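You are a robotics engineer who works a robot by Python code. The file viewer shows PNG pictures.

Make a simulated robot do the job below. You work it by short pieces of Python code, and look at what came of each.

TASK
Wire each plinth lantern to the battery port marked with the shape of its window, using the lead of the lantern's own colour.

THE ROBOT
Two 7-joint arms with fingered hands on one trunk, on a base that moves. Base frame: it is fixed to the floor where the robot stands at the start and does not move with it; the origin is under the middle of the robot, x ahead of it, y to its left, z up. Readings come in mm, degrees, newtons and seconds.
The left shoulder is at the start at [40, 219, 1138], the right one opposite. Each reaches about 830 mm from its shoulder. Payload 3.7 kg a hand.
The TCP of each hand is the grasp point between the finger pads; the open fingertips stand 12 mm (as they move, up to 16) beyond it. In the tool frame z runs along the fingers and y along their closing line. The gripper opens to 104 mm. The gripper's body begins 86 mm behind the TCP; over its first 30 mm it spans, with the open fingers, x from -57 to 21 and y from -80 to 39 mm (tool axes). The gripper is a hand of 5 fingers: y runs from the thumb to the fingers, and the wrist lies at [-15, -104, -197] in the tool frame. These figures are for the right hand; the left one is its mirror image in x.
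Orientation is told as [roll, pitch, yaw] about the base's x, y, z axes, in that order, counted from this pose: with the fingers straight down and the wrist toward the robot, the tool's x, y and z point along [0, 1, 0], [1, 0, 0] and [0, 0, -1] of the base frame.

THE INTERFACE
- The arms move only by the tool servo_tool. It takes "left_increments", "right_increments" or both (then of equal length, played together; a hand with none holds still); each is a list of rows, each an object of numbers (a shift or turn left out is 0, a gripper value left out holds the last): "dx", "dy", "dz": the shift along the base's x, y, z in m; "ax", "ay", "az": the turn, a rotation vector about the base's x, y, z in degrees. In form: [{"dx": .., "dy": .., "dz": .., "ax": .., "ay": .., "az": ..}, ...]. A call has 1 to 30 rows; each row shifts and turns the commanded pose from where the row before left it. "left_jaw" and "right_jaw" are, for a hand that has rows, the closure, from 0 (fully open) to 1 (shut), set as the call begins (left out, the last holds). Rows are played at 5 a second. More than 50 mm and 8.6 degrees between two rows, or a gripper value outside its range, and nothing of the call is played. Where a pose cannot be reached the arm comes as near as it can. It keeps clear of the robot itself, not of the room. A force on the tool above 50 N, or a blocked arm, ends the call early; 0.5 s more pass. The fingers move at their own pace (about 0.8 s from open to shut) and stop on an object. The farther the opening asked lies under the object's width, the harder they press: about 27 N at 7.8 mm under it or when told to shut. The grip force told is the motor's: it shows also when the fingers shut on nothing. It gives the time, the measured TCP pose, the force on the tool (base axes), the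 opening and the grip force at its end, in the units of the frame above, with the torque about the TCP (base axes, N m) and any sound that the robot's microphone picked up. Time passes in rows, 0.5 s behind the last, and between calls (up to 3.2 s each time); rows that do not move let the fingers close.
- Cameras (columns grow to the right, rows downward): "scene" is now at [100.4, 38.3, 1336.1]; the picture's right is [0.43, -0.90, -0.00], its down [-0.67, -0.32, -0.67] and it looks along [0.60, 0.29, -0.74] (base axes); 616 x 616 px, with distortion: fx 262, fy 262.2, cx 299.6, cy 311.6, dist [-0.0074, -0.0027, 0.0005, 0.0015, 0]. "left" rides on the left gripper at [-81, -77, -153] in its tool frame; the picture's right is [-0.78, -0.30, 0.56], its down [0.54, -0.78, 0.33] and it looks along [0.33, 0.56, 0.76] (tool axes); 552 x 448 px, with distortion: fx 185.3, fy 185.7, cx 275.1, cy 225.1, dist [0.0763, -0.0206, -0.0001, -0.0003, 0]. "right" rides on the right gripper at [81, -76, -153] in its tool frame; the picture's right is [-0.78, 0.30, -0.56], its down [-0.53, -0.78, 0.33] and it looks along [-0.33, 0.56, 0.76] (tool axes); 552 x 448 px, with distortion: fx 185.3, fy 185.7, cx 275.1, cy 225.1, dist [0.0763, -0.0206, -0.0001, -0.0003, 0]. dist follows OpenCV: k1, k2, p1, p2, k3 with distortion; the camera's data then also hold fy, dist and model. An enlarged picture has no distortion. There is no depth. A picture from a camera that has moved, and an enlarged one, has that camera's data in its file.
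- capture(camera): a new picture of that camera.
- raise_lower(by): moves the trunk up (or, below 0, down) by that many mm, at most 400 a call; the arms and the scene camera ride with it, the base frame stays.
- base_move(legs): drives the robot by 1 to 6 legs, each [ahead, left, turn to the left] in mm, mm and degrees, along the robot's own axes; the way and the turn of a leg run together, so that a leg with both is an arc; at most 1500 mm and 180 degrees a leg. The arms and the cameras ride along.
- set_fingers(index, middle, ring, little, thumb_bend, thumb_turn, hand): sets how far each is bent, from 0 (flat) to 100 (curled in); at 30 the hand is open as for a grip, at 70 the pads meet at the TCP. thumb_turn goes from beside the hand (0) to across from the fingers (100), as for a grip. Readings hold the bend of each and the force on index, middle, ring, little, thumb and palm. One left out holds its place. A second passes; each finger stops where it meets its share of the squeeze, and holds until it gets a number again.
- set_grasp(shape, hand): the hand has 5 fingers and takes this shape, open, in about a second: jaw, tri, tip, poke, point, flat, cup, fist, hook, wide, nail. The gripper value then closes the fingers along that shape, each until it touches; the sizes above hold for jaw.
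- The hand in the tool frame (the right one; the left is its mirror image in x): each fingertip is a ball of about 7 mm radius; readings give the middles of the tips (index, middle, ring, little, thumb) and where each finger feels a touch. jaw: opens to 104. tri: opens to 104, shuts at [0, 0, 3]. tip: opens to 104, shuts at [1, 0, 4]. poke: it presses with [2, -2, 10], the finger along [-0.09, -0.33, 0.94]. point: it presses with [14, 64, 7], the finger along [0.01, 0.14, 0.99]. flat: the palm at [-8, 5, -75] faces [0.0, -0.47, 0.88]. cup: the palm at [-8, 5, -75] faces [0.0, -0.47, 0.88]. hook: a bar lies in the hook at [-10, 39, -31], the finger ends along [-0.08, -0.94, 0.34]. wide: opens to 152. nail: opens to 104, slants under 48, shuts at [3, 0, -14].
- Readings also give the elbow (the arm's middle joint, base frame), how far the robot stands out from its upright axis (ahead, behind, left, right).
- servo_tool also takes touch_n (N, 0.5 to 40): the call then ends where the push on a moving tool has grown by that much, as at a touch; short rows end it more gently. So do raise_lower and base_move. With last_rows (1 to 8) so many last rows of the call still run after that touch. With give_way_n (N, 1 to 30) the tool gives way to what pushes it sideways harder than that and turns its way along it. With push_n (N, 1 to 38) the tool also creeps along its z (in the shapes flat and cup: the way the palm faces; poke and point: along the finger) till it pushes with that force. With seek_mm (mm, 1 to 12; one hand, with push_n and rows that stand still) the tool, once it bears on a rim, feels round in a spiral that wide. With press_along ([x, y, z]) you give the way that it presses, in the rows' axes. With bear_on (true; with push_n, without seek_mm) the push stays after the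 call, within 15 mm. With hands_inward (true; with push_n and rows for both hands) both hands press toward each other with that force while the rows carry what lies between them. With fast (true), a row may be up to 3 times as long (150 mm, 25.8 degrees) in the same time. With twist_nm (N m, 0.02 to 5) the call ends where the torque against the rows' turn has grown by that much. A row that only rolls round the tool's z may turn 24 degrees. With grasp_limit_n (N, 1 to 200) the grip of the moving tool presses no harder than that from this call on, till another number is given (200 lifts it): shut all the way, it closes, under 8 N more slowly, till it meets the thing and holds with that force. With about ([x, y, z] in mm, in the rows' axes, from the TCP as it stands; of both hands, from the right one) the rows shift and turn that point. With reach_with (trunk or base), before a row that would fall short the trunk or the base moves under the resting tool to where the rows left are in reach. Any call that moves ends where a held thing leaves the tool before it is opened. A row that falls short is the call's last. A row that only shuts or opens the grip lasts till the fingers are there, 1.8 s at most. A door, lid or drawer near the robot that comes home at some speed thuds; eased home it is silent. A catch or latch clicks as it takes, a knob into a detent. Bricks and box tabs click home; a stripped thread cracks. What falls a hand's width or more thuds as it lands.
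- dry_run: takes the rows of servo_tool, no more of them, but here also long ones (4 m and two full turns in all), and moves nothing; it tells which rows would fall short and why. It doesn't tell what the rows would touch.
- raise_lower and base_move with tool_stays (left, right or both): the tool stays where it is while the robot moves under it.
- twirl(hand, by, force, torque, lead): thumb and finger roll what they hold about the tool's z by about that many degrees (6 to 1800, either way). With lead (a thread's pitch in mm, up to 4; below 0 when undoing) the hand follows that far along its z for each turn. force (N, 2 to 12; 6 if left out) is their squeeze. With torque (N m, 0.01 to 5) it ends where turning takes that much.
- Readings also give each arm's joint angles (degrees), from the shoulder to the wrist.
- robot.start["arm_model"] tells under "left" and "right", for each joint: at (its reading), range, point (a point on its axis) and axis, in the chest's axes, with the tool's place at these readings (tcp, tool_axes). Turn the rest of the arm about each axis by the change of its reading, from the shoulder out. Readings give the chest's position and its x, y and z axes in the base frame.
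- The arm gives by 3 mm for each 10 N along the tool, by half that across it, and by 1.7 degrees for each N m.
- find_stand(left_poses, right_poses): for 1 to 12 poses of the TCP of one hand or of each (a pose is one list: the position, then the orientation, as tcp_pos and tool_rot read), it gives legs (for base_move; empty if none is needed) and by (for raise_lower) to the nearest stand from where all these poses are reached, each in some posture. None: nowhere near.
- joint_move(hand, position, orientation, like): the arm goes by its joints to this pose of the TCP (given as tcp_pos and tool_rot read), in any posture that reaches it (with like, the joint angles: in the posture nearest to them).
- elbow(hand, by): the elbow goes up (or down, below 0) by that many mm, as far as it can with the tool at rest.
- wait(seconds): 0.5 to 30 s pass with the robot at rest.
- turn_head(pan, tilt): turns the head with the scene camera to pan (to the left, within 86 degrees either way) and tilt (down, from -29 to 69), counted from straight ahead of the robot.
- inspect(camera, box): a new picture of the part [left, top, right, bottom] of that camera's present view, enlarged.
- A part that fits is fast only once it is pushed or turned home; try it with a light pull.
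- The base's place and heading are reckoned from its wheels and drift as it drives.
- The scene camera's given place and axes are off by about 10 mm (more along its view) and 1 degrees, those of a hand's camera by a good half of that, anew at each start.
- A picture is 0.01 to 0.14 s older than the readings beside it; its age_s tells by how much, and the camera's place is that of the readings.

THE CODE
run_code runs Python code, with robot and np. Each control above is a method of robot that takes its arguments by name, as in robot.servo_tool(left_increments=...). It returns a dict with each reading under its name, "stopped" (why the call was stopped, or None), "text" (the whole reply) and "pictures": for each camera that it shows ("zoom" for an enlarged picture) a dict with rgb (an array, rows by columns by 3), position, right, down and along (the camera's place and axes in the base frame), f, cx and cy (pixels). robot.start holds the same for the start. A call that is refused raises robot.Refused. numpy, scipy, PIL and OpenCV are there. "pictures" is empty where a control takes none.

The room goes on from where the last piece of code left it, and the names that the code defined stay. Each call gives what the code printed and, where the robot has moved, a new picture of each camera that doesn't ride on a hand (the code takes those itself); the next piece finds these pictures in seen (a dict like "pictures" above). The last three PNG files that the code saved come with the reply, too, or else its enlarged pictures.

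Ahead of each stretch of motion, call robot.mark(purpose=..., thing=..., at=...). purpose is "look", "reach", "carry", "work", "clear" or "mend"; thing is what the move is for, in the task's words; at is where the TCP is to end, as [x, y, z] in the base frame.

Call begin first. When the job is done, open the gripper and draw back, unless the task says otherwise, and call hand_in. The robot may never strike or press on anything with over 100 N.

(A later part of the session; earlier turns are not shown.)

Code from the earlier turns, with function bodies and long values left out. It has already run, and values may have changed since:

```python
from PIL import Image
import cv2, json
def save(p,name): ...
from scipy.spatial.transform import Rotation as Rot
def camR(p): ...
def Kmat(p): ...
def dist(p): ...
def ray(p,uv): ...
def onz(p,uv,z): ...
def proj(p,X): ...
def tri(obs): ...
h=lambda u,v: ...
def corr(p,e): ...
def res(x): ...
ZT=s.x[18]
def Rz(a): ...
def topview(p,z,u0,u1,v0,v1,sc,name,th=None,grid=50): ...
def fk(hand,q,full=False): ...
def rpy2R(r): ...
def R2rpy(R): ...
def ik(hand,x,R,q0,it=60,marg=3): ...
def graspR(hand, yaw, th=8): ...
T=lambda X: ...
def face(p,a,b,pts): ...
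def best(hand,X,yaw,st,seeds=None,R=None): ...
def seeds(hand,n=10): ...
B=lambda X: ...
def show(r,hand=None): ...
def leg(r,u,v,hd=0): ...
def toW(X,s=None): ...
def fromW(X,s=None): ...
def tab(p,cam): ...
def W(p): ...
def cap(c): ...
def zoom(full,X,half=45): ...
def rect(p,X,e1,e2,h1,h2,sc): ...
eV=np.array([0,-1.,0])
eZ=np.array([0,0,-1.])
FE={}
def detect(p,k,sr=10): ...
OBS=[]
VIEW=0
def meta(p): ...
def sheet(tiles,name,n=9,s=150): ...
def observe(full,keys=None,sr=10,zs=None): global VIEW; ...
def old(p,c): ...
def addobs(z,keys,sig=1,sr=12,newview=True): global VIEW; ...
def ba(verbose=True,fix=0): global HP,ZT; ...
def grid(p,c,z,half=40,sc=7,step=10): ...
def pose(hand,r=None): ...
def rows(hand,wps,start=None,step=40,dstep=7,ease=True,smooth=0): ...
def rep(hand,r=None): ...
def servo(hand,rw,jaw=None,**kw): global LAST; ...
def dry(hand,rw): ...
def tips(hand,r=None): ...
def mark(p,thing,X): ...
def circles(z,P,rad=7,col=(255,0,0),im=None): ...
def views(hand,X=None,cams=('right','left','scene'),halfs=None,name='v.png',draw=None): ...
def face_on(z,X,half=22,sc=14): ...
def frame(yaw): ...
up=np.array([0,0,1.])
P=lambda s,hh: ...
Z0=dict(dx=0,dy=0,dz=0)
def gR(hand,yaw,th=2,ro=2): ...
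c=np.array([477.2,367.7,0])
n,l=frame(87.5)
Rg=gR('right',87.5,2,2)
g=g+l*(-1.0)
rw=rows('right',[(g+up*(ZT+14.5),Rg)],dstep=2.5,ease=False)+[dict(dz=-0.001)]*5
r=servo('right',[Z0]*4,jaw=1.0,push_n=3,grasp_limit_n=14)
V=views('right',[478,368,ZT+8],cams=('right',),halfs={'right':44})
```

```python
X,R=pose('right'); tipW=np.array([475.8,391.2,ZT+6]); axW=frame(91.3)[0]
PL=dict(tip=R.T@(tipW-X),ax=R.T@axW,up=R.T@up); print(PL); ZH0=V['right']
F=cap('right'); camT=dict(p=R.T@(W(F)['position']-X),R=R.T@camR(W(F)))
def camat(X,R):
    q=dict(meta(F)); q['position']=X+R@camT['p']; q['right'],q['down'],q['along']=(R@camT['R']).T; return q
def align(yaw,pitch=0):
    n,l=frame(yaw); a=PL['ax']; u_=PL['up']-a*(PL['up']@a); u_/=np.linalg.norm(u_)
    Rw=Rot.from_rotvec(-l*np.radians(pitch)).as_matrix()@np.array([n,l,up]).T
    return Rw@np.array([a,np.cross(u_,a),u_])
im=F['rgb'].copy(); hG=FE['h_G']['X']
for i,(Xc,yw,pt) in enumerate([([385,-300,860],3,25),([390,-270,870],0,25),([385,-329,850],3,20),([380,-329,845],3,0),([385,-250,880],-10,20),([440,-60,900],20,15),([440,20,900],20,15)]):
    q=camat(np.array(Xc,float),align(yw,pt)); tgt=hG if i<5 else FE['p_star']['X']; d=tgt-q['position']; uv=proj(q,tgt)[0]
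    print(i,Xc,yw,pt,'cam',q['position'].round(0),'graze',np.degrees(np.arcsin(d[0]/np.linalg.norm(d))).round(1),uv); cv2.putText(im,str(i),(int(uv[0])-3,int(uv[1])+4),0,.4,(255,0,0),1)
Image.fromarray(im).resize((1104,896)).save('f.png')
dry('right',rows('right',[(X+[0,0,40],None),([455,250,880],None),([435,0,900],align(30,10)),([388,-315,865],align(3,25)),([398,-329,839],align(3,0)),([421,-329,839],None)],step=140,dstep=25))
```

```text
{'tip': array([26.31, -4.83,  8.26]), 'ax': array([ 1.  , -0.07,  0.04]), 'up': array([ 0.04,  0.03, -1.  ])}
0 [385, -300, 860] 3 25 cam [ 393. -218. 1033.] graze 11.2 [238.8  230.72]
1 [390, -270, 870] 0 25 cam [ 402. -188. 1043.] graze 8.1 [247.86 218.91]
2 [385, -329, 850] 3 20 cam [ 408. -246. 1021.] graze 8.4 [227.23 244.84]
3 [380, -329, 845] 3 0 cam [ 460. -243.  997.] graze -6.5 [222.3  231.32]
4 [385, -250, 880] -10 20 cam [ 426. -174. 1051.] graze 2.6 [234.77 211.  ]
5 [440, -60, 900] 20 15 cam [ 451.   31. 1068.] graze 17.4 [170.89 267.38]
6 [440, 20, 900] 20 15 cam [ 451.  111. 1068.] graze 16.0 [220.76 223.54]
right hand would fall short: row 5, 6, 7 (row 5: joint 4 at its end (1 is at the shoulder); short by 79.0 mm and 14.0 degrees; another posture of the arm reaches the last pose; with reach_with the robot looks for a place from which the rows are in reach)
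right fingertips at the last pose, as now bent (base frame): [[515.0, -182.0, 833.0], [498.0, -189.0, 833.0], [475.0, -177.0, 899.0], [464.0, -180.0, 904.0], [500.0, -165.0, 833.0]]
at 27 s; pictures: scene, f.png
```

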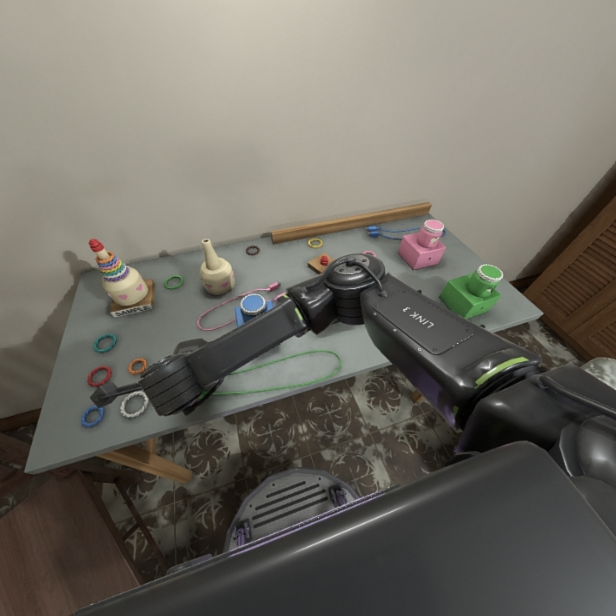

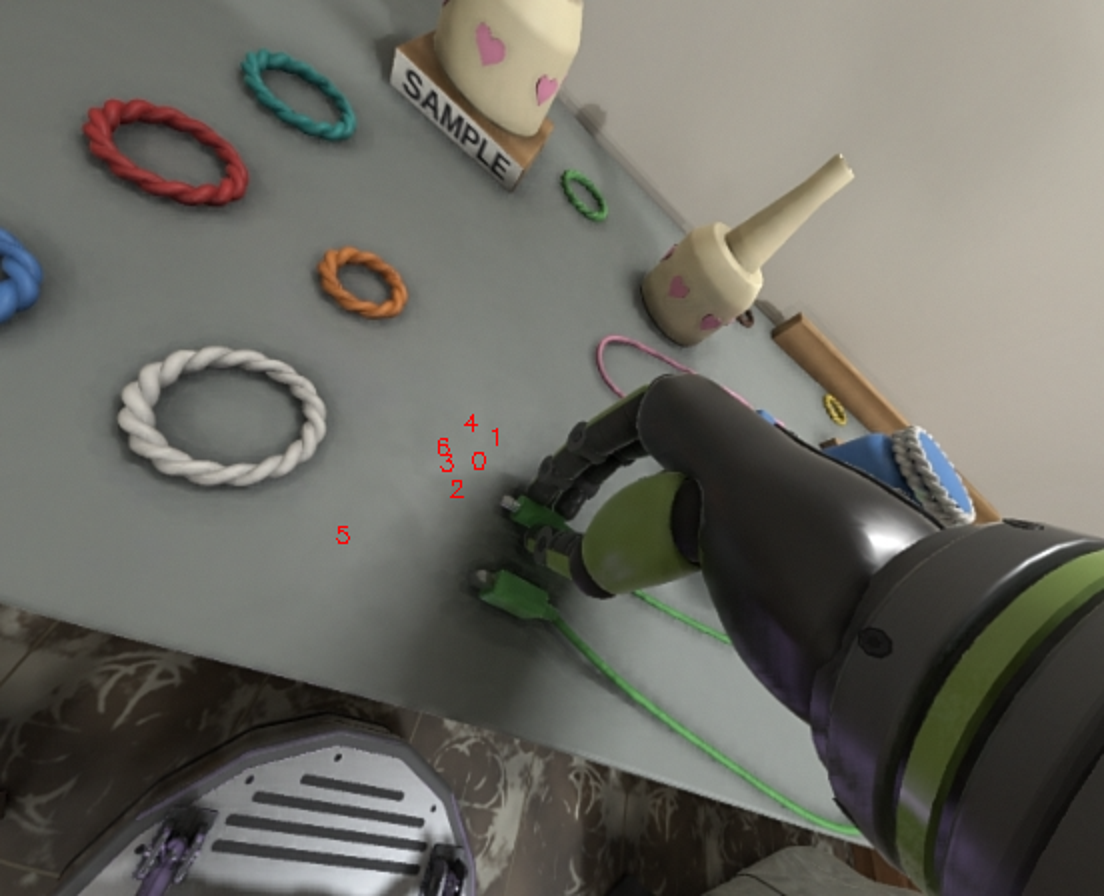

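```python
def test(hand,wps,start=None,step=60,dstep=12):
    rw=rows(hand,wps,start=start,step=step,dstep=dstep,ease=False); print(len(rw),robot.dry_run(**{hand+'_increments':rw})['text'].split('\n')[0])
P1=[(X+[0,-5,35],None),([458,250,850],align(55)),([465,100,850],align(10)),([462,-60,850],align(0)),([415,-220,852],align(0,8)),([385,-310,856],align(3,22)),([398,-329,839],align(3,0)),([421,-329,839],None)]
test('right',P1)
P2=[(X+[0,-5,35],None),([458,250,850],align(55)),([465,100,850],align(10)),([462,-60,850],align(0)),([415,-240,850],align(0,0)),([385,-325,850],align(3,10)),([398,-329,839],align(3,0)),([421,-329,839],None)]
test('right',P2)
```

```text
17 every row is in reach
16 every row is in reach
at 27 s; pictures: scene
```

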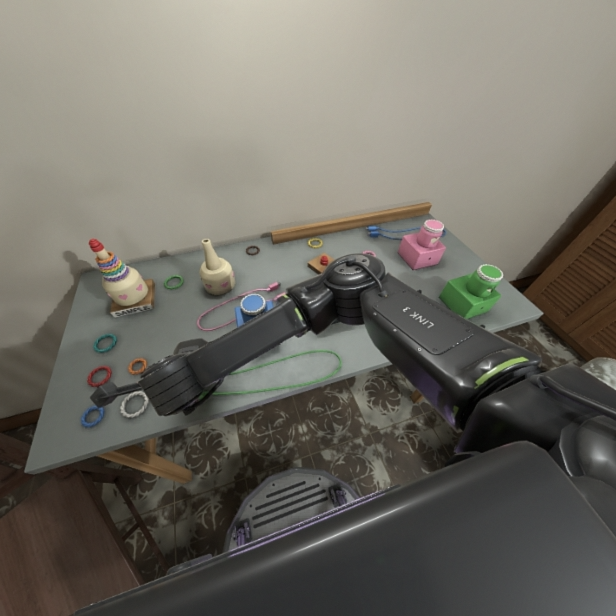

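```python
X,R=pose('right')
P1=[(X+[0,0,16],None),([470,345,875],align(80)),([458,260,935],align(58)),([465,130,925],align(22)),([465,-10,865],align(3,5))]
test('right',P1)
mark('carry','green lead, round plug',[421,-329,839])
rw=rows('right',P1[:1],step=8,ease=False)+rows('right',P1[1:],start=(P1[0][0],R),step=30,dstep=6,smooth=1); print(len(rw))
r=servo('right',rw)
F=cap('right'); sheet(observe(F),'tiles.png'); ba()
def inhand(hand='right',ref=None,name='v.png'):
    X,R=pose(hand); f=cap(hand); z=zoom(f,X+R@(PL['tip']*0.7),44)
    im=rect(z,X+R@PL['tip']-R@PL['ax']*12,-np.cross(R@PL['up'],R@PL['ax']),-R@PL['ax'],25,25,12).copy()
    cv2.line(im,(300,0),(300,600),(255,0,0),1); cv2.line(im,(0,156),(600,156),(255,0,0),1)
    Image.fromarray(np.hstack([im,cv2.resize(f['rgb'],(740,601))])).save(name); return z
inhand()
```

```text
9 every row is in reach
20
t 28.1 stop stopped in row 5 (right hand): the held thing left the tool; the commanded pose is now the measured one | right X [476.66 358.42 838.3 ] yaw 85.1 lean 2.0 roll 2.1 F [-0.6  -0.22  0.5 ] open 0.0 grip 11.5
   q [76.3, -1.5, -98.1, 102.8, -142.5, 98.2, -69.5] elbow [ 423.   63. 1061.] ff [0.0, 0.0, 0.0, 0.0, 0.0, 0.0]
    ["right joints allow a turn about the tool's z of: [90.0, -80.0]", 'stopped in row 5 (right hand): the held thing left the tool; the commanded pose is now the measured one']
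cost 20.4 n 76 rms mm 0.25 ZT 799.91 +- 0.3 HP 32.35 ST [[0.0, -0.0, 0.0], [3.0, 12.47, 0.28]]
[[-0.15 -5.57 -5.65  0.75 -0.44 -0.  ]
 [ 2.09  1.53  6.32  0.12  0.17 -0.24]
 [-3.1   3.   -2.76  0.06  0.9  -0.44]] 
 [[1.54 1.53 1.14 0.11 0.1  0.08]
 [1.58 1.62 1.22 0.11 0.15 0.1 ]
 [1.31 1.4  1.02 0.11 0.08 0.07]]
{'p_moon': [525.8, 52.9, 832.3], 'p_star': [526.0, -2.1, 832.3], 'p_heart': [526.2, -57.0, 832.2], 'h_B': [510.3, 216.3, 832.3], 'h_P': [639.6, -317.5, 832.3], 'h_G': [438.1, -329.1, 832.3]}
worst [(4, 'white', np.float64(1.5)), (5, 'purple', np.float64(0.7)), (6, 'purple', np.float64(0.5)), (2, 'white', np.float64(0.4)), (4, 'greenring', np.float64(0.4)), (9, 'bluering', np.float64(0.3))]
last view [-0.05  0.12  0.06 -0.02 -0.01 -0.02]
at 28 s; pictures: scene, tiles.png, v.png
```

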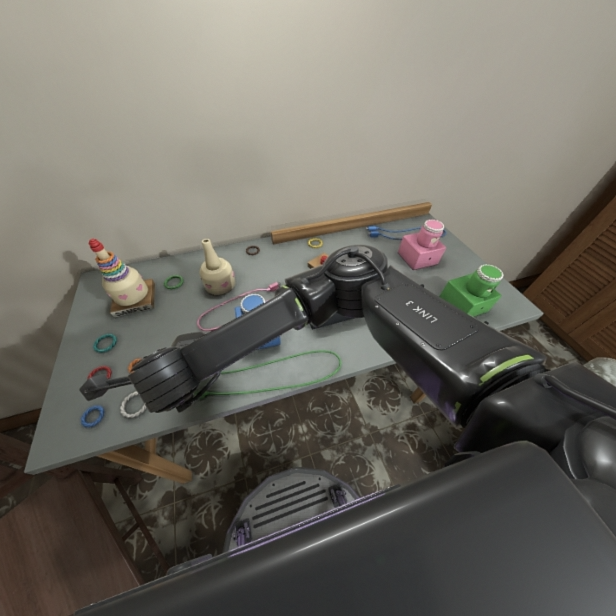

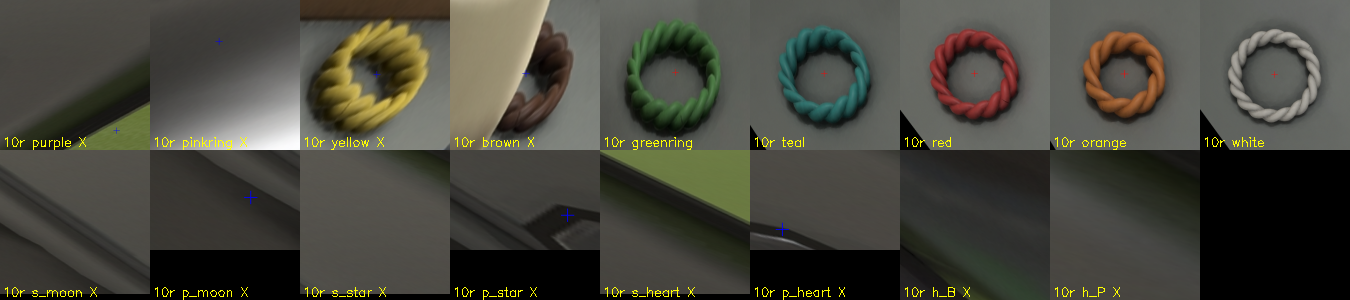

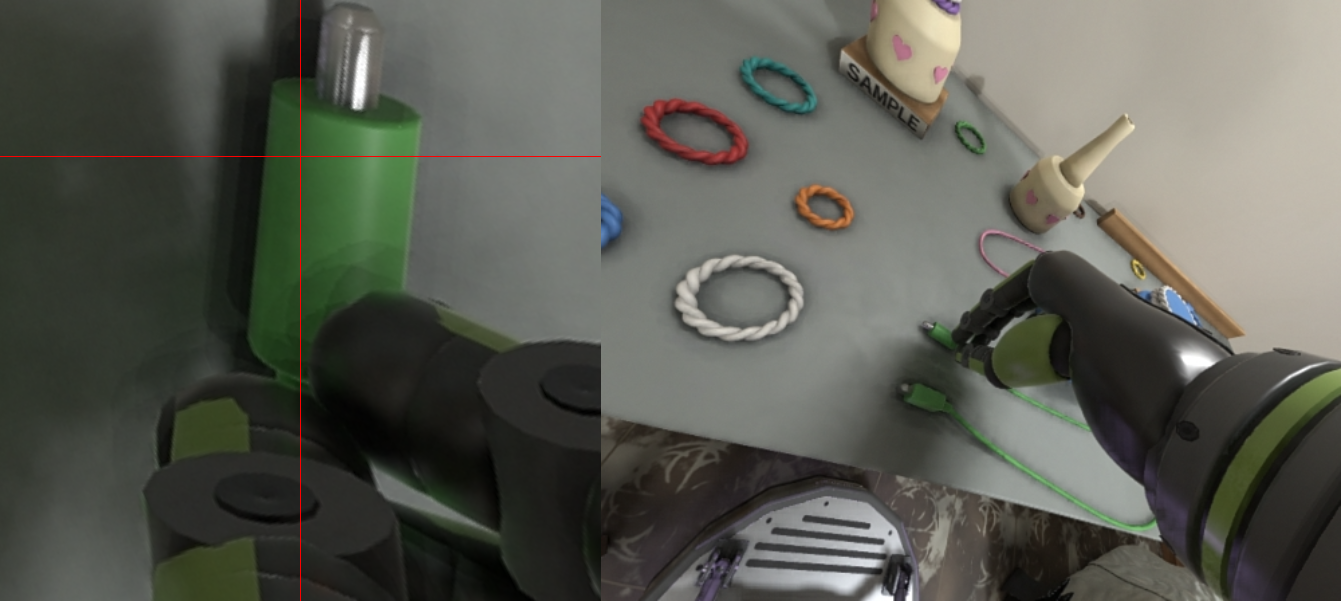

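```python
z=zoom(F,[478,368,ZT+6],48); Image.fromarray(grid(z,(465,368),ZT+6,45,7)).save('gp.png')
mark('mend','green lead, round plug',[477,365,ZT])
LAST=robot.set_grasp(shape='nail',hand='right'); print(LAST['right_fingertips'],LAST['right_bend'],LAST['right_opening']); rep('right')
```

```text
[[1.8, 55.6, 4.0], [-8.8, -6.0, -45.4], [-25.1, -7.0, -56.1], [-36.4, -7.4, -62.4], [0.0, -54.6, 3.7]] [32.0, 93.0, 95.0, 96.0, 32.0, 98.0] 97.3
t 29.0 stop None | right X [476.85 358.35 838.5 ] yaw 84.9 lean 2.1 roll 2.1 F [-0.06  0.44 -0.3 ] open 97.3 grip 0.0
   q [76.3, -1.5, -98.0, 102.8, -142.4, 98.1, -69.6] elbow [ 423.   63. 1061.] ff [0.0, 0.0, 0.1, 0.1, 0.0, 0.0]
at 29 s; pictures: scene, gp.png
```

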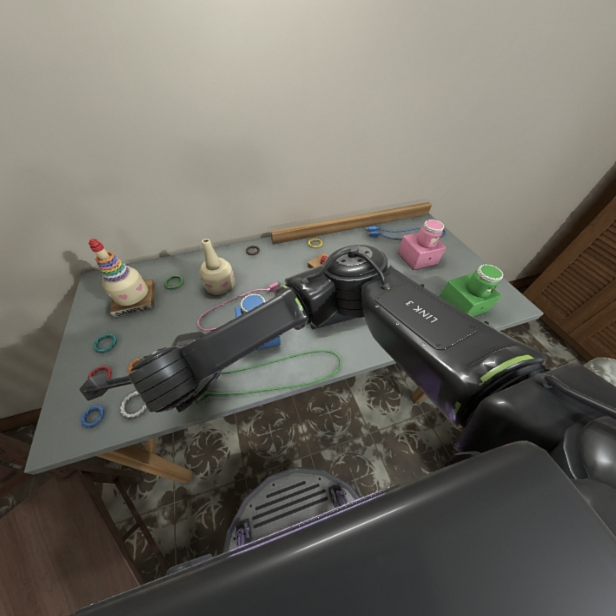

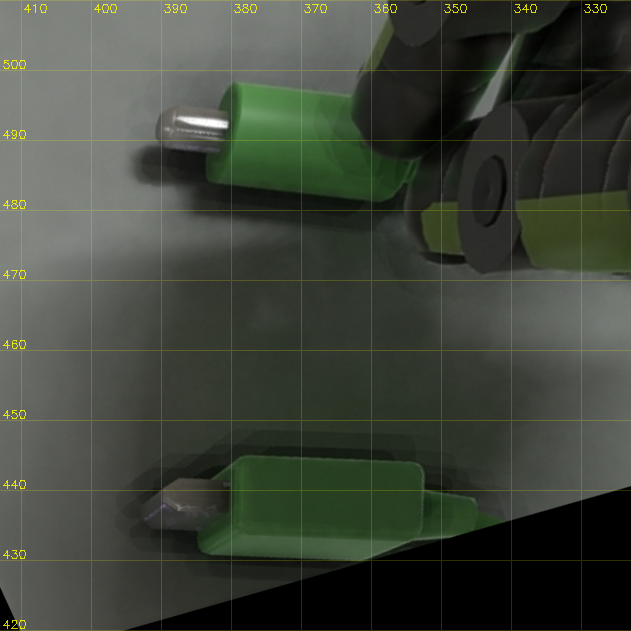

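```python
c=np.array([489.7,368.5,0]); n,l=frame(84); Rg=gR('right',84,5,0); g=c-n*(3+2.5)
r=servo('right',rows('right',[(g+up*(ZT+27),Rg)],step=6,ease=False),jaw=0.77); print(r['right_fingertips'],tips('right')[[0,4]],r['right_bend'])
V=views('right',[489,368,ZT+25],cams=('right','left'),halfs={'right':60})
```

```text
t 30.4 stop None | right X [488.57 364.63 826.1 ] yaw 84.4 lean 5.2 roll -0.2 F [-1.1   0.48  0.1 ] open 36.6 grip 0.1
   q [74.8, 0.0, -97.6, 100.2, -142.9, 92.8, -70.2] elbow [ 422.   50. 1051.] ff [0.0, 0.0, 0.0, 0.1, 0.0, 0.0]
    ["right joints allow a turn about the tool's z of: [90.0, -80.0]"]
[[1.4, 22.0, -14.3], [-8.8, -4.7, -46.6], [-25.4, -6.4, -54.3], [-36.4, -7.4, -62.4], [1.5, -25.6, -14.8]] [[510.53 362.59 840.39]
 [463.16 367.26 841.06]] [70.0, 93.0, 95.0, 96.0, 41.0, 100.0]
at 31 s; pictures: scene, v.png
```

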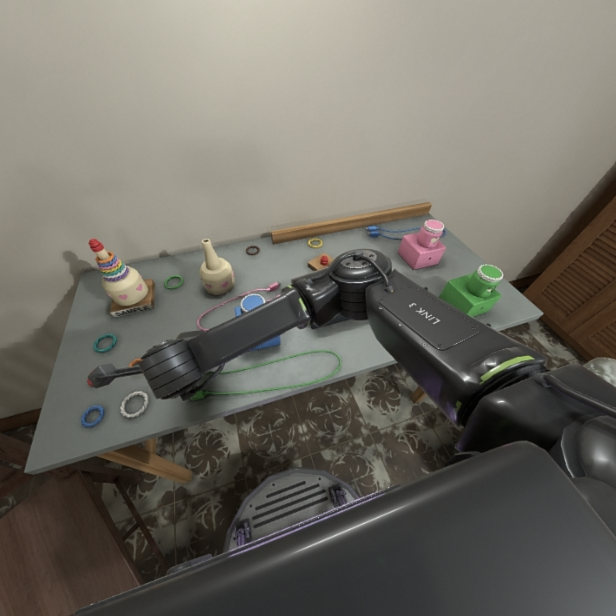

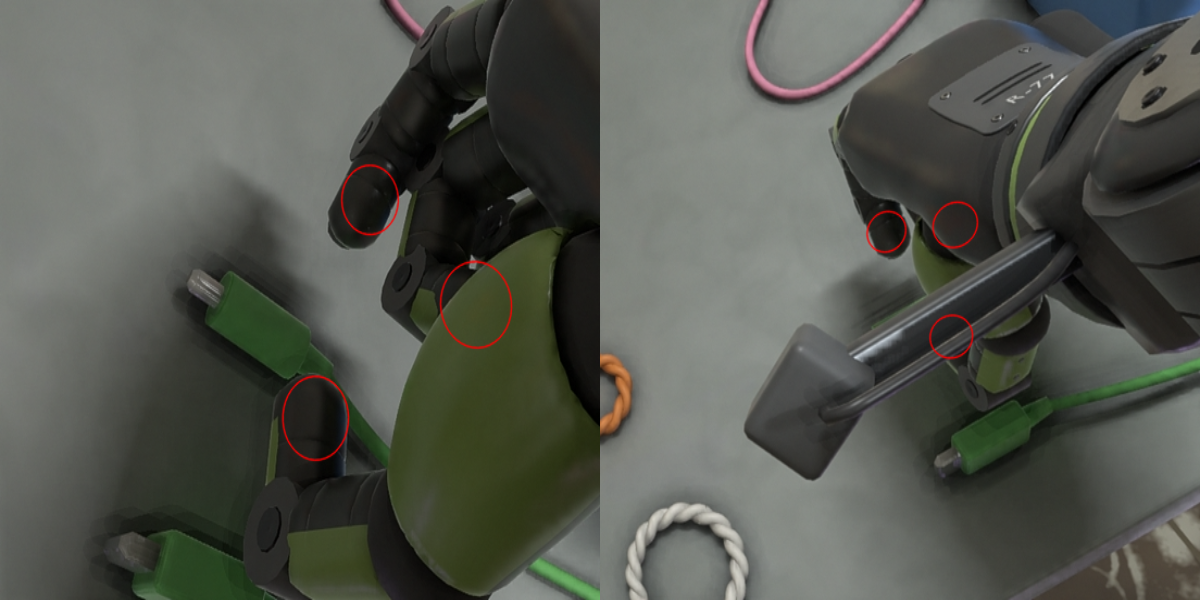

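```python
g=c-n*3.6-l*1.0   # tips sit at x=+1.5 and lean back by 1.2; pinch 3.5 behind the body's middle
a=g+up*(ZT+8)
rw=rows('right',[(a,Rg)],step=4.5,ease=False)+[dict(dz=-0.002)]*10
r=servo('right',rw,jaw=0.86,touch_n=2.5); print(r['right_fingertips'],tips('right')[[0,4]],r['right_bend'])
V=views('right',[485,368,ZT+10],cams=('right','left'),halfs={'right':55})
Image.fromarray(grid(V['right'],(478,368),ZT+6,40,8)).save('gp.png')
```

```text
t 34.2 stop stopped in row 15 (right hand): the force on the tool changed by as much as was asked; the commanded pose now lies on the row's line, as far along as the tool got | right X [489.65 364.69 793.2 ] yaw 84.2 lean 4.9 roll 0.3 F [0.63 0.31 0.4 ] open 14.8 grip 0.1
   q [72.2, -0.6, -101.1, 97.2, -146.1, 89.8, -68.7] elbow [ 419.   52. 1035.] ff [0.6, 0.0, 0.0, 0.0, 0.1, 0.1]
    ["right joints allow a turn about the tool's z of: [80.0, -80.0]", "stopped in row 15 (right hand): the force on the tool changed by as much as was asked; the commanded pose now lies on the row's line, as far along as the tool got", 'right_touch: [[1.5, 13.3, -7.5], -, -, -, -]']
[[3.1, 14.4, -14.0], [-8.8, -4.7, -46.6], [-25.4, -6.4, -54.3], [-35.3, -8.2, -61.9], [1.5, -15.0, -14.4]] [[504.09 365.11 807.49]
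 [474.68 366.49 807.6 ]] [73.0, 93.0, 95.0, 96.0, 50.0, 100.0]
at 34 s; pictures: scene, v.png, gp.png
```

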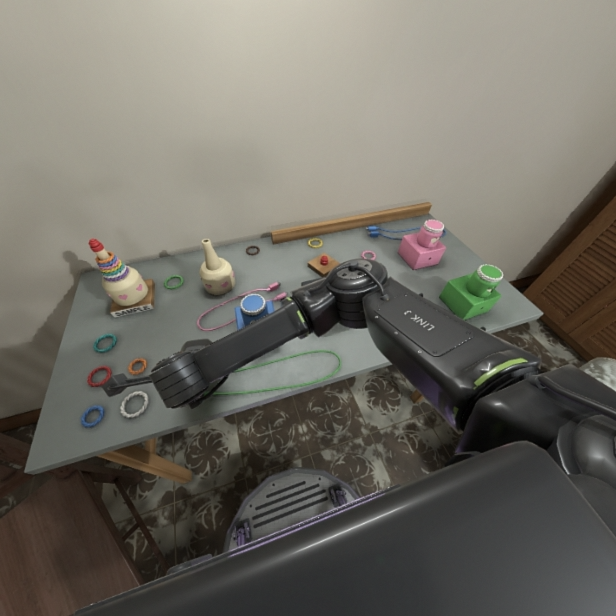

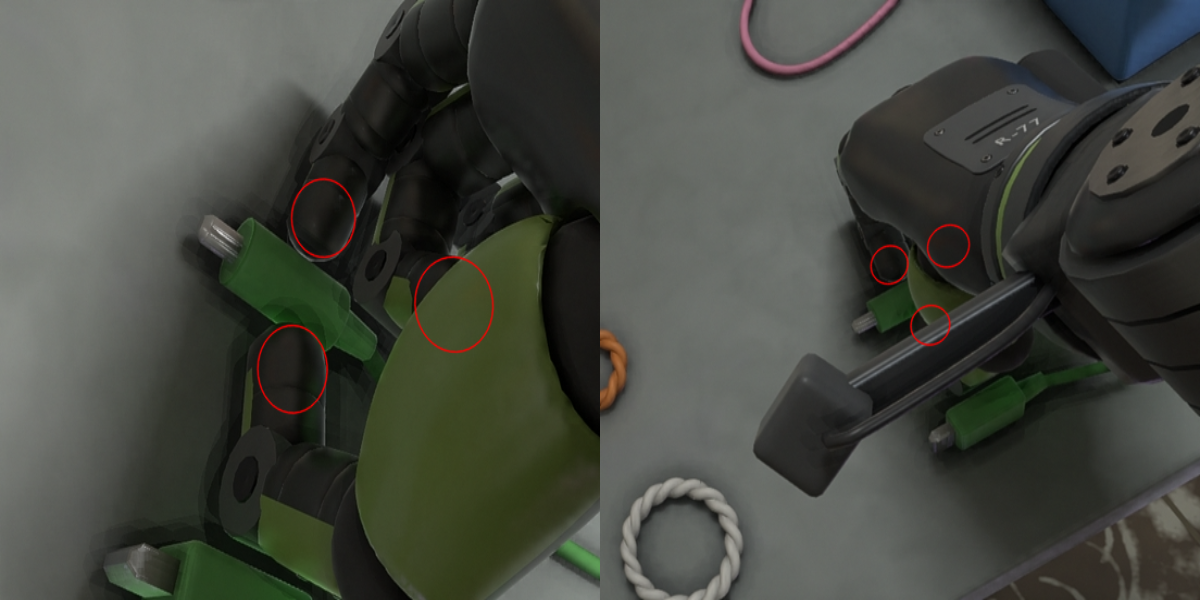

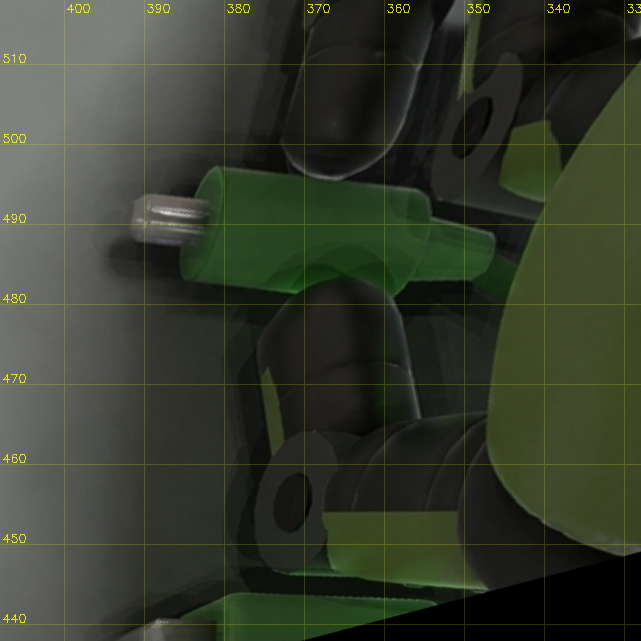

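```python
r=servo('right',[Z0]*5,jaw=1.0,push_n=3,grasp_limit_n=5); print(r['right_fingertips'],tips('right')[[0,4]],r['right_bend'])
V0=views('right',[489,370,ZT+8],cams=('right',),halfs={'right':44},name='v0.png'); X0_,R0_=pose('right')
Image.fromarray(grid(V0['right'],(489,370),ZT+6,30,10)).save('gp.png')
```

```text
t 36.4 stop None | right X [489.05 364.79 791.9 ] yaw 84.3 lean 4.9 roll 0.3 F [-1.17 -0.98  3.7 ] open 9.8 grip 5.3
   q [72.2, -0.6, -101.2, 97.1, -146.1, 89.7, -68.7] elbow [ 418.   56. 1039.] ff [5.4, 0.0, 0.0, 0.1, 4.9, 0.0]
    ["right joints allow a turn about the tool's z of: [80.0, -90.0]", 'left_mean force: [0.05, 0.07, -0.1]', 'right_mean force: [-0.27, -0.09, 2.95]', 'right_touch: [[4.5, 7.6, -11.9], -, -, -, [1.7, -6.7, -12.9]]']
[[3.0, 11.0, -14.2], [-9.5, -3.1, -56.7], [-24.4, -6.4, -63.1], [-38.0, -6.4, -69.2], [3.2, -13.6, -15.6]] [[500.09 365.46 806.36]
 [475.62 368.01 807.64]] [74.0, 99.0, 100.0, 100.0, 50.0, 100.0]
at 36 s; pictures: scene, v0.png, gp.png
```

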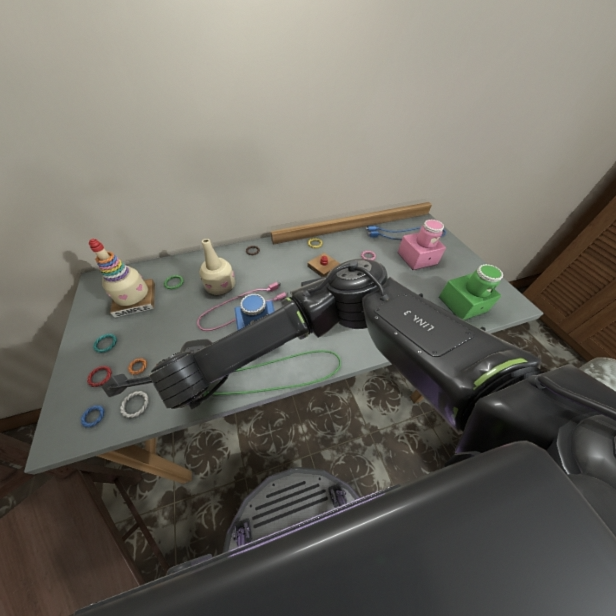

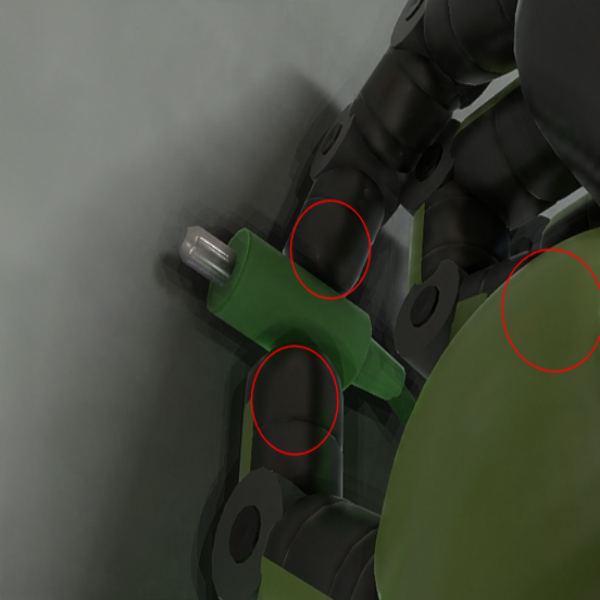

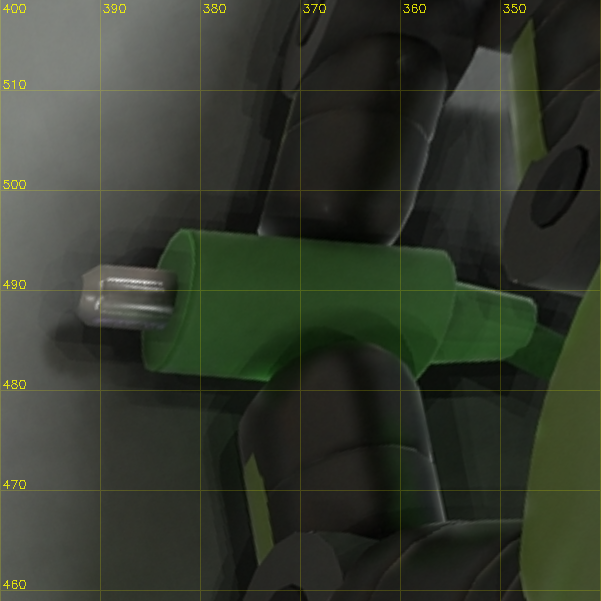

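```python
X,R=pose('right'); PL=dict(tip=R.T@(np.array([489.5,392,ZT+6])-X),ax=R.T@frame(85.5)[0],up=R.T@up); print(PL)
mark('carry','green lead, round plug',[421,-329,818])
r=servo('right',[dict(dz=.008)]*3); print(r['right_fingertips'])
z=inhand()
```

```text
{'tip': array([ 28.22,  -2.21, -11.65]), 'ax': array([ 1.  , -0.02,  0.09]), 'up': array([ 0.09,  0.01, -1.  ])}
t 37.3 stop None | right X [490.44 365.16 815.1 ] yaw 84.2 lean 4.9 roll 0.3 F [ 0.06 -0.44  0.2 ] open 9.5 grip 4.5
   q [74.4, -0.4, -99.2, 99.1, -143.7, 91.8, -69.2] elbow [ 422.   53. 1048.] ff [3.3, 0.1, 0.0, 0.1, 3.3, 0.0]
    ["right joints allow a turn about the tool's z of: [80.0, -80.0]", 'right_touch: [[3.1, 6.5, -13.8], -, -, -, [2.4, -6.3, -14.2]]']
[[3.0, 11.0, -14.2], [-9.5, -3.1, -56.7], [-24.4, -6.4, -63.1], [-38.0, -6.4, -69.2], [3.2, -13.6, -15.6]]
at 37 s; pictures: scene, v.png
```

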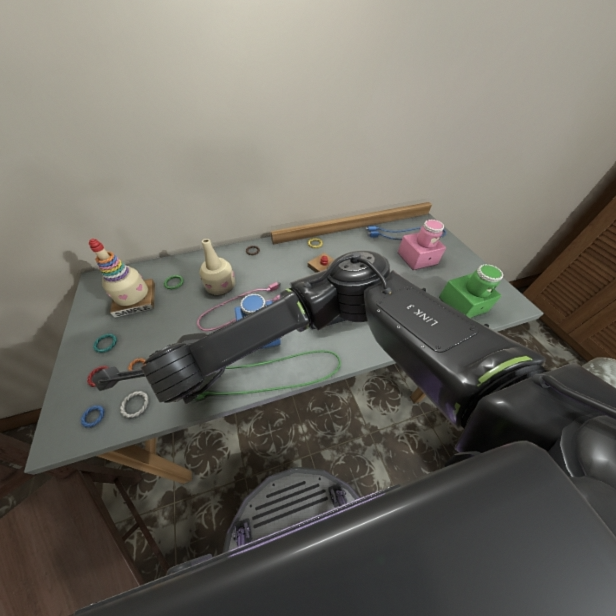

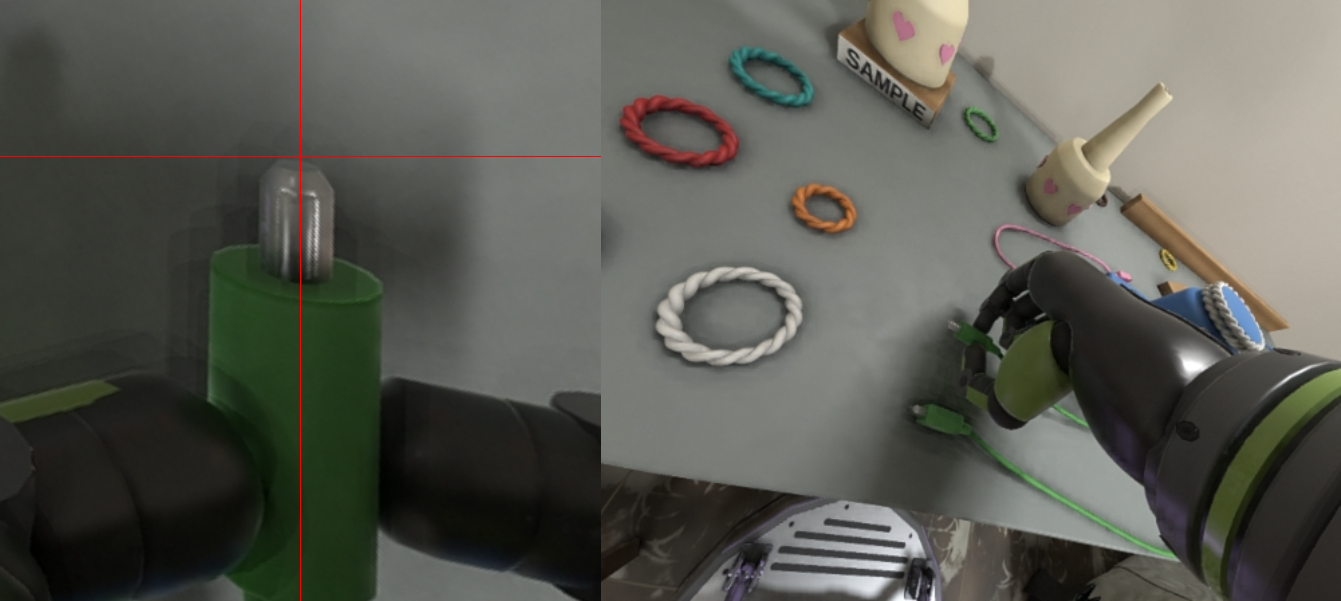

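```python
X,R=pose('right')
P1=[([478,350,850],align(80)),([458,260,915],align(58)),([465,130,905],align(22)),([465,-10,850],align(3,5))]
test('right',P1+[([415,-220,835],align(0,8)),([385,-310,838],align(3,22)),([398,-329,818],align(3,0)),([421,-329,818],None)])
rw=rows('right',P1,step=30,dstep=6,smooth=1); print(len(rw))
r=servo('right',rw,jaw=1.0,grasp_limit_n=12); print(r['right_fingertips'])
F=cap('right'); sheet(observe(F),'tiles.png'); ba()
z=inhand()
```

```text
16 every row is in reach
18
t 41.5 stop None | right X [464.02 -11.17 850.6 ] yaw 1.6 lean 10.0 roll 0.5 F [-0.73 -0.28 -0.1 ] open 7.0 grip 12.4
   q [104.9, 38.9, -128.7, 125.6, -109.7, 96.5, -0.7] elbow [ 367. -153. 1191.] ff [9.7, 0.0, 0.1, 0.0, 9.7, 0.0]
    ["right joints allow a turn about the tool's z of: [210.0, -70.0]", 'right_touch: [[2.1, 5.3, -12.2], -, -, -, [3.2, -6.6, -14.8]]']
[[2.8, 9.7, -13.3], [-7.5, -3.0, -59.4], [-26.1, -4.3, -65.1], [-37.2, -4.6, -70.8], [2.8, -11.7, -14.4]]
cost 21.1 n 78 rms mm 0.25 ZT 799.91 +- 0.3 HP 32.46 ST [[0.0, -0.0, 0.0], [3.03, 12.62, 0.28]]
[[-0.57 -5.46 -5.85  0.73 -0.44 -0.  ]
 [ 1.71  1.86  6.34  0.1   0.2  -0.22]
 [-3.59  2.97 -3.03  0.03  0.89 -0.44]] 
 [[1.25 1.2  0.82 0.1  0.1  0.08]
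 [1.41 1.16 1.05 0.1  0.14 0.1 ]
 [0.77 0.84 0.67 0.09 0.07 0.07]]
{'p_moon': [525.3, 53.4, 832.4], 'p_star': [525.5, -1.5, 832.4], 'p_heart': [525.6, -56.4, 832.4], 'h_B': [509.8, 216.8, 832.4], 'h_P': [638.8, -316.7, 832.4], 'h_G': [437.6, -328.4, 832.4]}
worst [(4, 'white', np.float64(1.6)), (5, 'purple', np.float64(0.7)), (6, 'purple', np.float64(0.5)), (2, 'white', np.float64(0.4)), (5, 'white', np.float64(0.4)), (4, 'greenring', np.float64(0.3))]
last view [-0.04  0.01  0.05 -0.01 -0.01 -0.01]
at 41 s; pictures: scene, tiles.png, v.png
```

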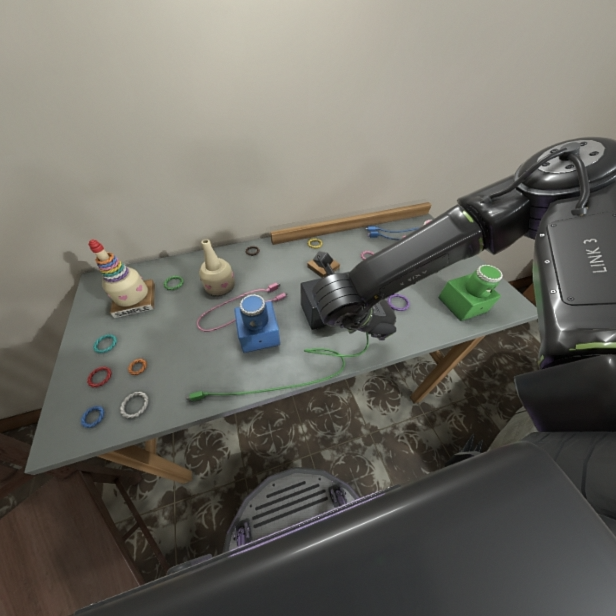

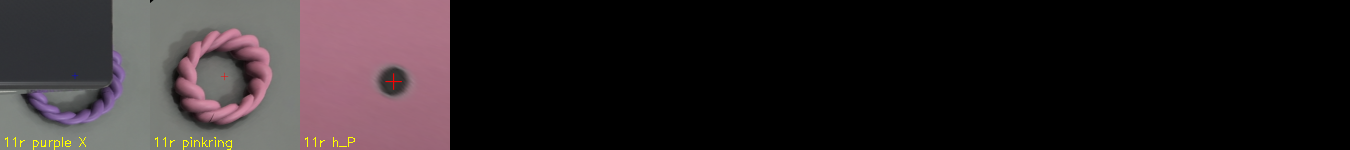

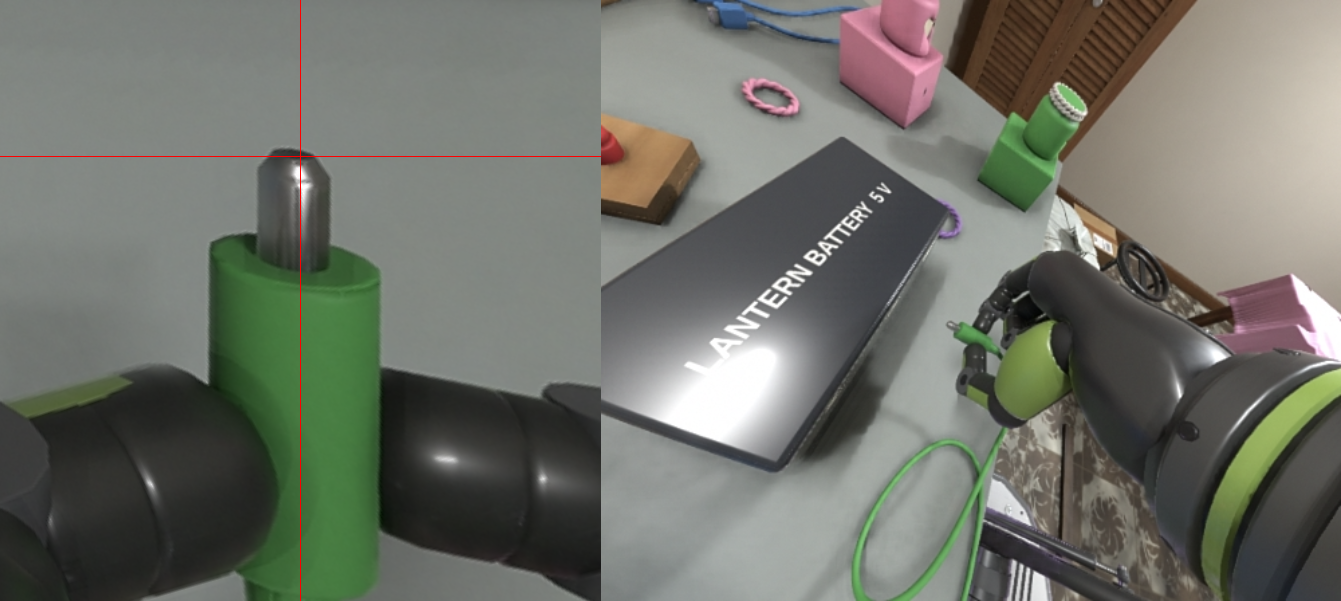

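```python
P1=[([455,-110,842],align(0,3)),([420,-225,840],align(0,10)),([390,-315,836],align(3,23))]
rw=rows('right',P1,step=25,dstep=5,smooth=1); print(len(rw))
r=servo('right',rw)
F=cap('right'); z=inhand(); ZH=zoom(F,FE['h_G']['X'],50); S=cap('scene'); ZSx=zoom(S,FE['h_G']['X'],50)
Image.fromarray(np.hstack([rect(ZH,FE['h_G']['X'],eV,eZ,50,35,6),rect(ZSx,FE['h_G']['X'],eV,eZ,50,35,6)])).save('face.png')
Image.fromarray(np.hstack([cv2.resize(ZH['rgb'],(616,616)),ZSx['rgb']])).save('z.png')
```

```text
14
t 45.3 stop None | right X [ 390.4  -315.73  833.8 ] yaw 1.6 lean 27.9 roll -0.3 F [ 0.16 -0.16 -0.2 ] open 7.5 grip 12.1
   q [96.1, 111.7, -123.7, 123.4, -157.4, 62.7, -44.7] elbow [  20. -272. 1116.] ff [11.0, 0.0, 0.0, 0.0, 11.1, 0.0]
    ["right joints allow a turn about the tool's z of: [360.0, -10.0]", 'right_touch: [[3.3, 6.1, -13.5], -, -, -, [3.4, -7.4, -14.6]]']
at 45 s; pictures: scene, v.png, face.png, z.png
```

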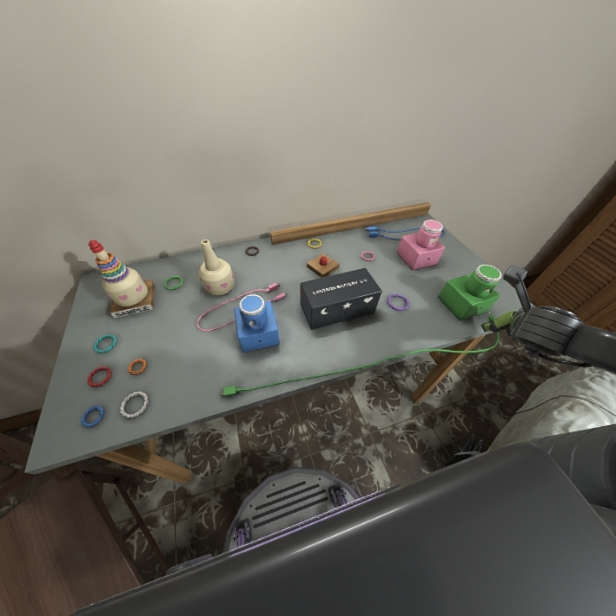

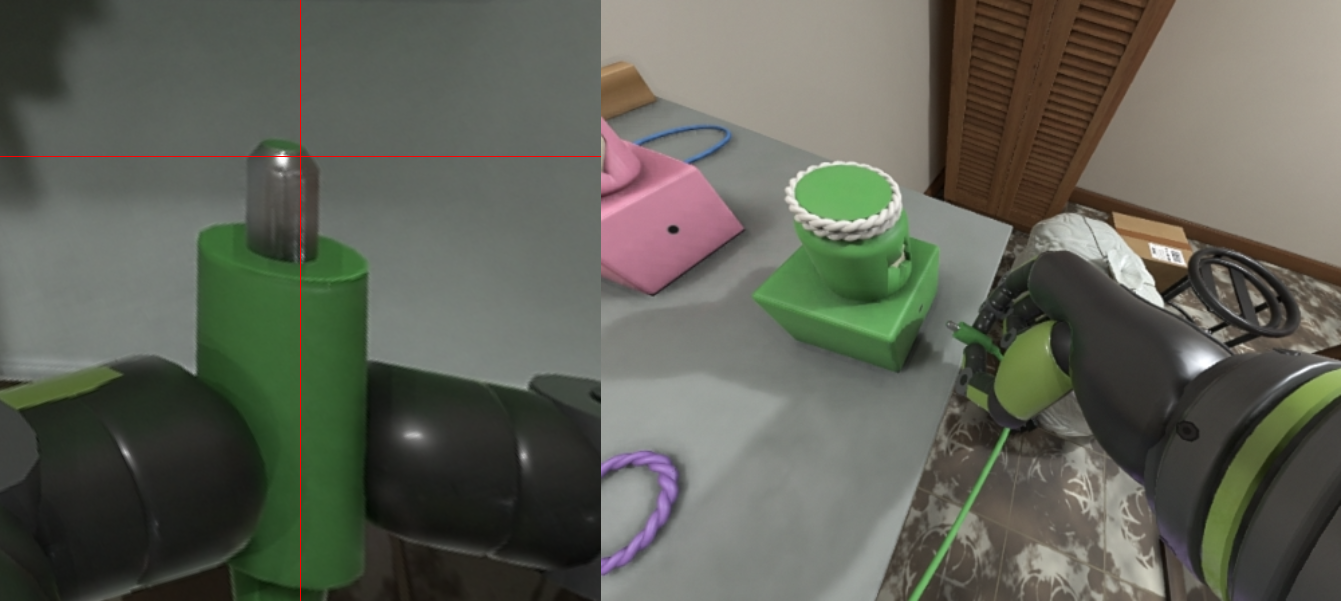

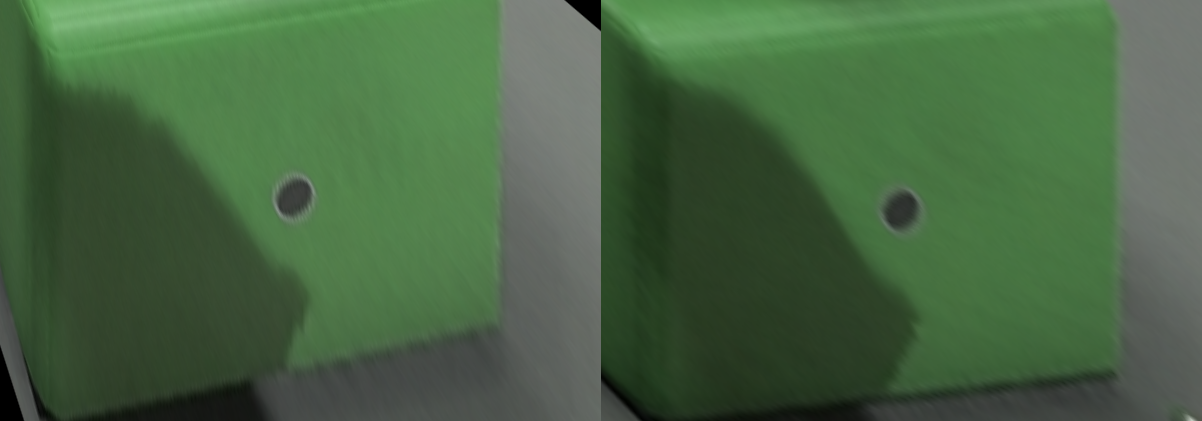

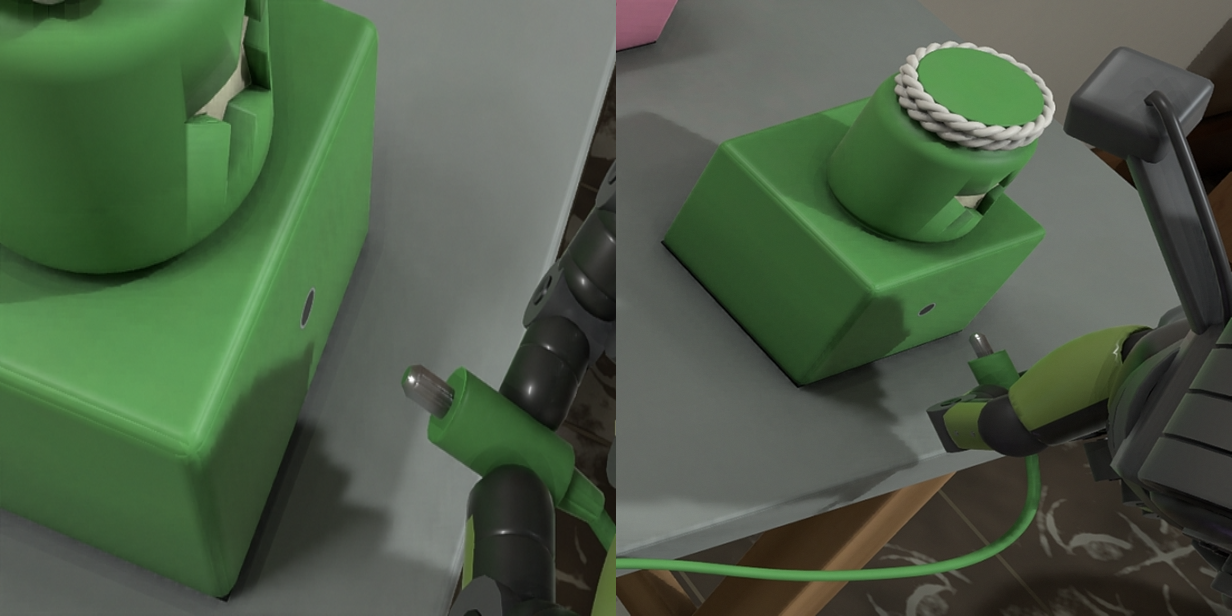

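```python
VIEW+=1
def addpt(z,k,X,sig=1,view=None):
    n_=(X-W(z)['position'])@camR(W(z)); OBS.append(dict(cam=z['cam'],st=z['st'],view=view or VIEW,k=k,n=n_[:2]/n_[2],pos=np.array(z['position']),R=camR(z),sig=sig))
Xh=FE['h_G']['X']+eV*(294.5-300)/6+eZ*(197.5-210)/6
tl=observe(F,['purple','h_P']); addpt(ZH,'h_G',Xh); tl+=observe(S,['purple','h_P','h_G','h_B','p_moon','p_star','p_heart','pinkring','yellow','white','teal']); sheet(tl,'tiles.png'); ba()
def pair(zs,Xs,half=20,sc=15,name='z.png'):
    global FO
    FO={}; rowsI=[]
    for i,X in enumerate(Xs):
        ims=[]
        for j,z in enumerate(zs):
            im,a,b=face_on(z,X,half,sc); im=(255*(im/255.)**.75).astype(np.uint8); FO[i,j]=(z,np.array(X),a,b,sc,half*sc)
            cv2.drawMarker(im,(half*sc,half*sc),(255,0,0),0,12); ims.append(im)
        rowsI.append(np.hstack(ims))
    Image.fromarray(np.vstack(rowsI)).save(name)
def pick(i,pxs):
    obs=[]
    for j,p in enumerate(pxs):
        if p is None: continue
        z,X,a,b,sc,c0=FO[i,j]; n_=2*c0+1; Y=X+a*((p[0]-j*n_)-c0)/sc+b*((p[1]-i*n_)-c0)/sc; obs.append((W(z),proj(W(z),Y)[0]))
    return tri(obs)
X,R=pose('right'); tipW=X+R@PL['tip']
pair([ZH,ZSx],[tipW-(R@PL['ax'])*6,FE['h_G']['X']])
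```

```text
cost 21.9 n 91 rms mm 0.24 ZT 799.92 +- 0.3 HP 32.46 ST [[-0.0, 0.0, 0.0], [3.09, 12.46, 0.27]]
[[-0.34 -5.42 -5.96  0.74 -0.45 -0.01]
 [ 1.78  1.77  6.15  0.1   0.19 -0.23]
 [-3.27  3.   -3.11  0.04  0.88 -0.46]] 
 [[1.05 1.04 0.64 0.08 0.08 0.07]
 [1.35 1.1  0.97 0.1  0.14 0.09]
 [0.62 0.71 0.57 0.09 0.07 0.06]]
{'p_moon': [525.4, 53.1, 832.4], 'p_star': [525.6, -1.8, 832.4], 'p_heart': [525.8, -56.7, 832.4], 'h_B': [509.9, 216.5, 832.4], 'h_P': [639.0, -317.2, 832.4], 'h_G': [437.8, -328.7, 832.4]}
worst [(4, 'white', np.float64(1.6)), (5, 'purple', np.float64(0.7)), (6, 'purple', np.float64(0.6)), (2, 'white', np.float64(0.4)), (5, 'white', np.float64(0.4)), (4, 'greenring', np.float64(0.3))]
last view [-0.02  0.02 -0.02  0.   -0.   -0.01]
at 45 s; pictures: tiles.png, z.png
```

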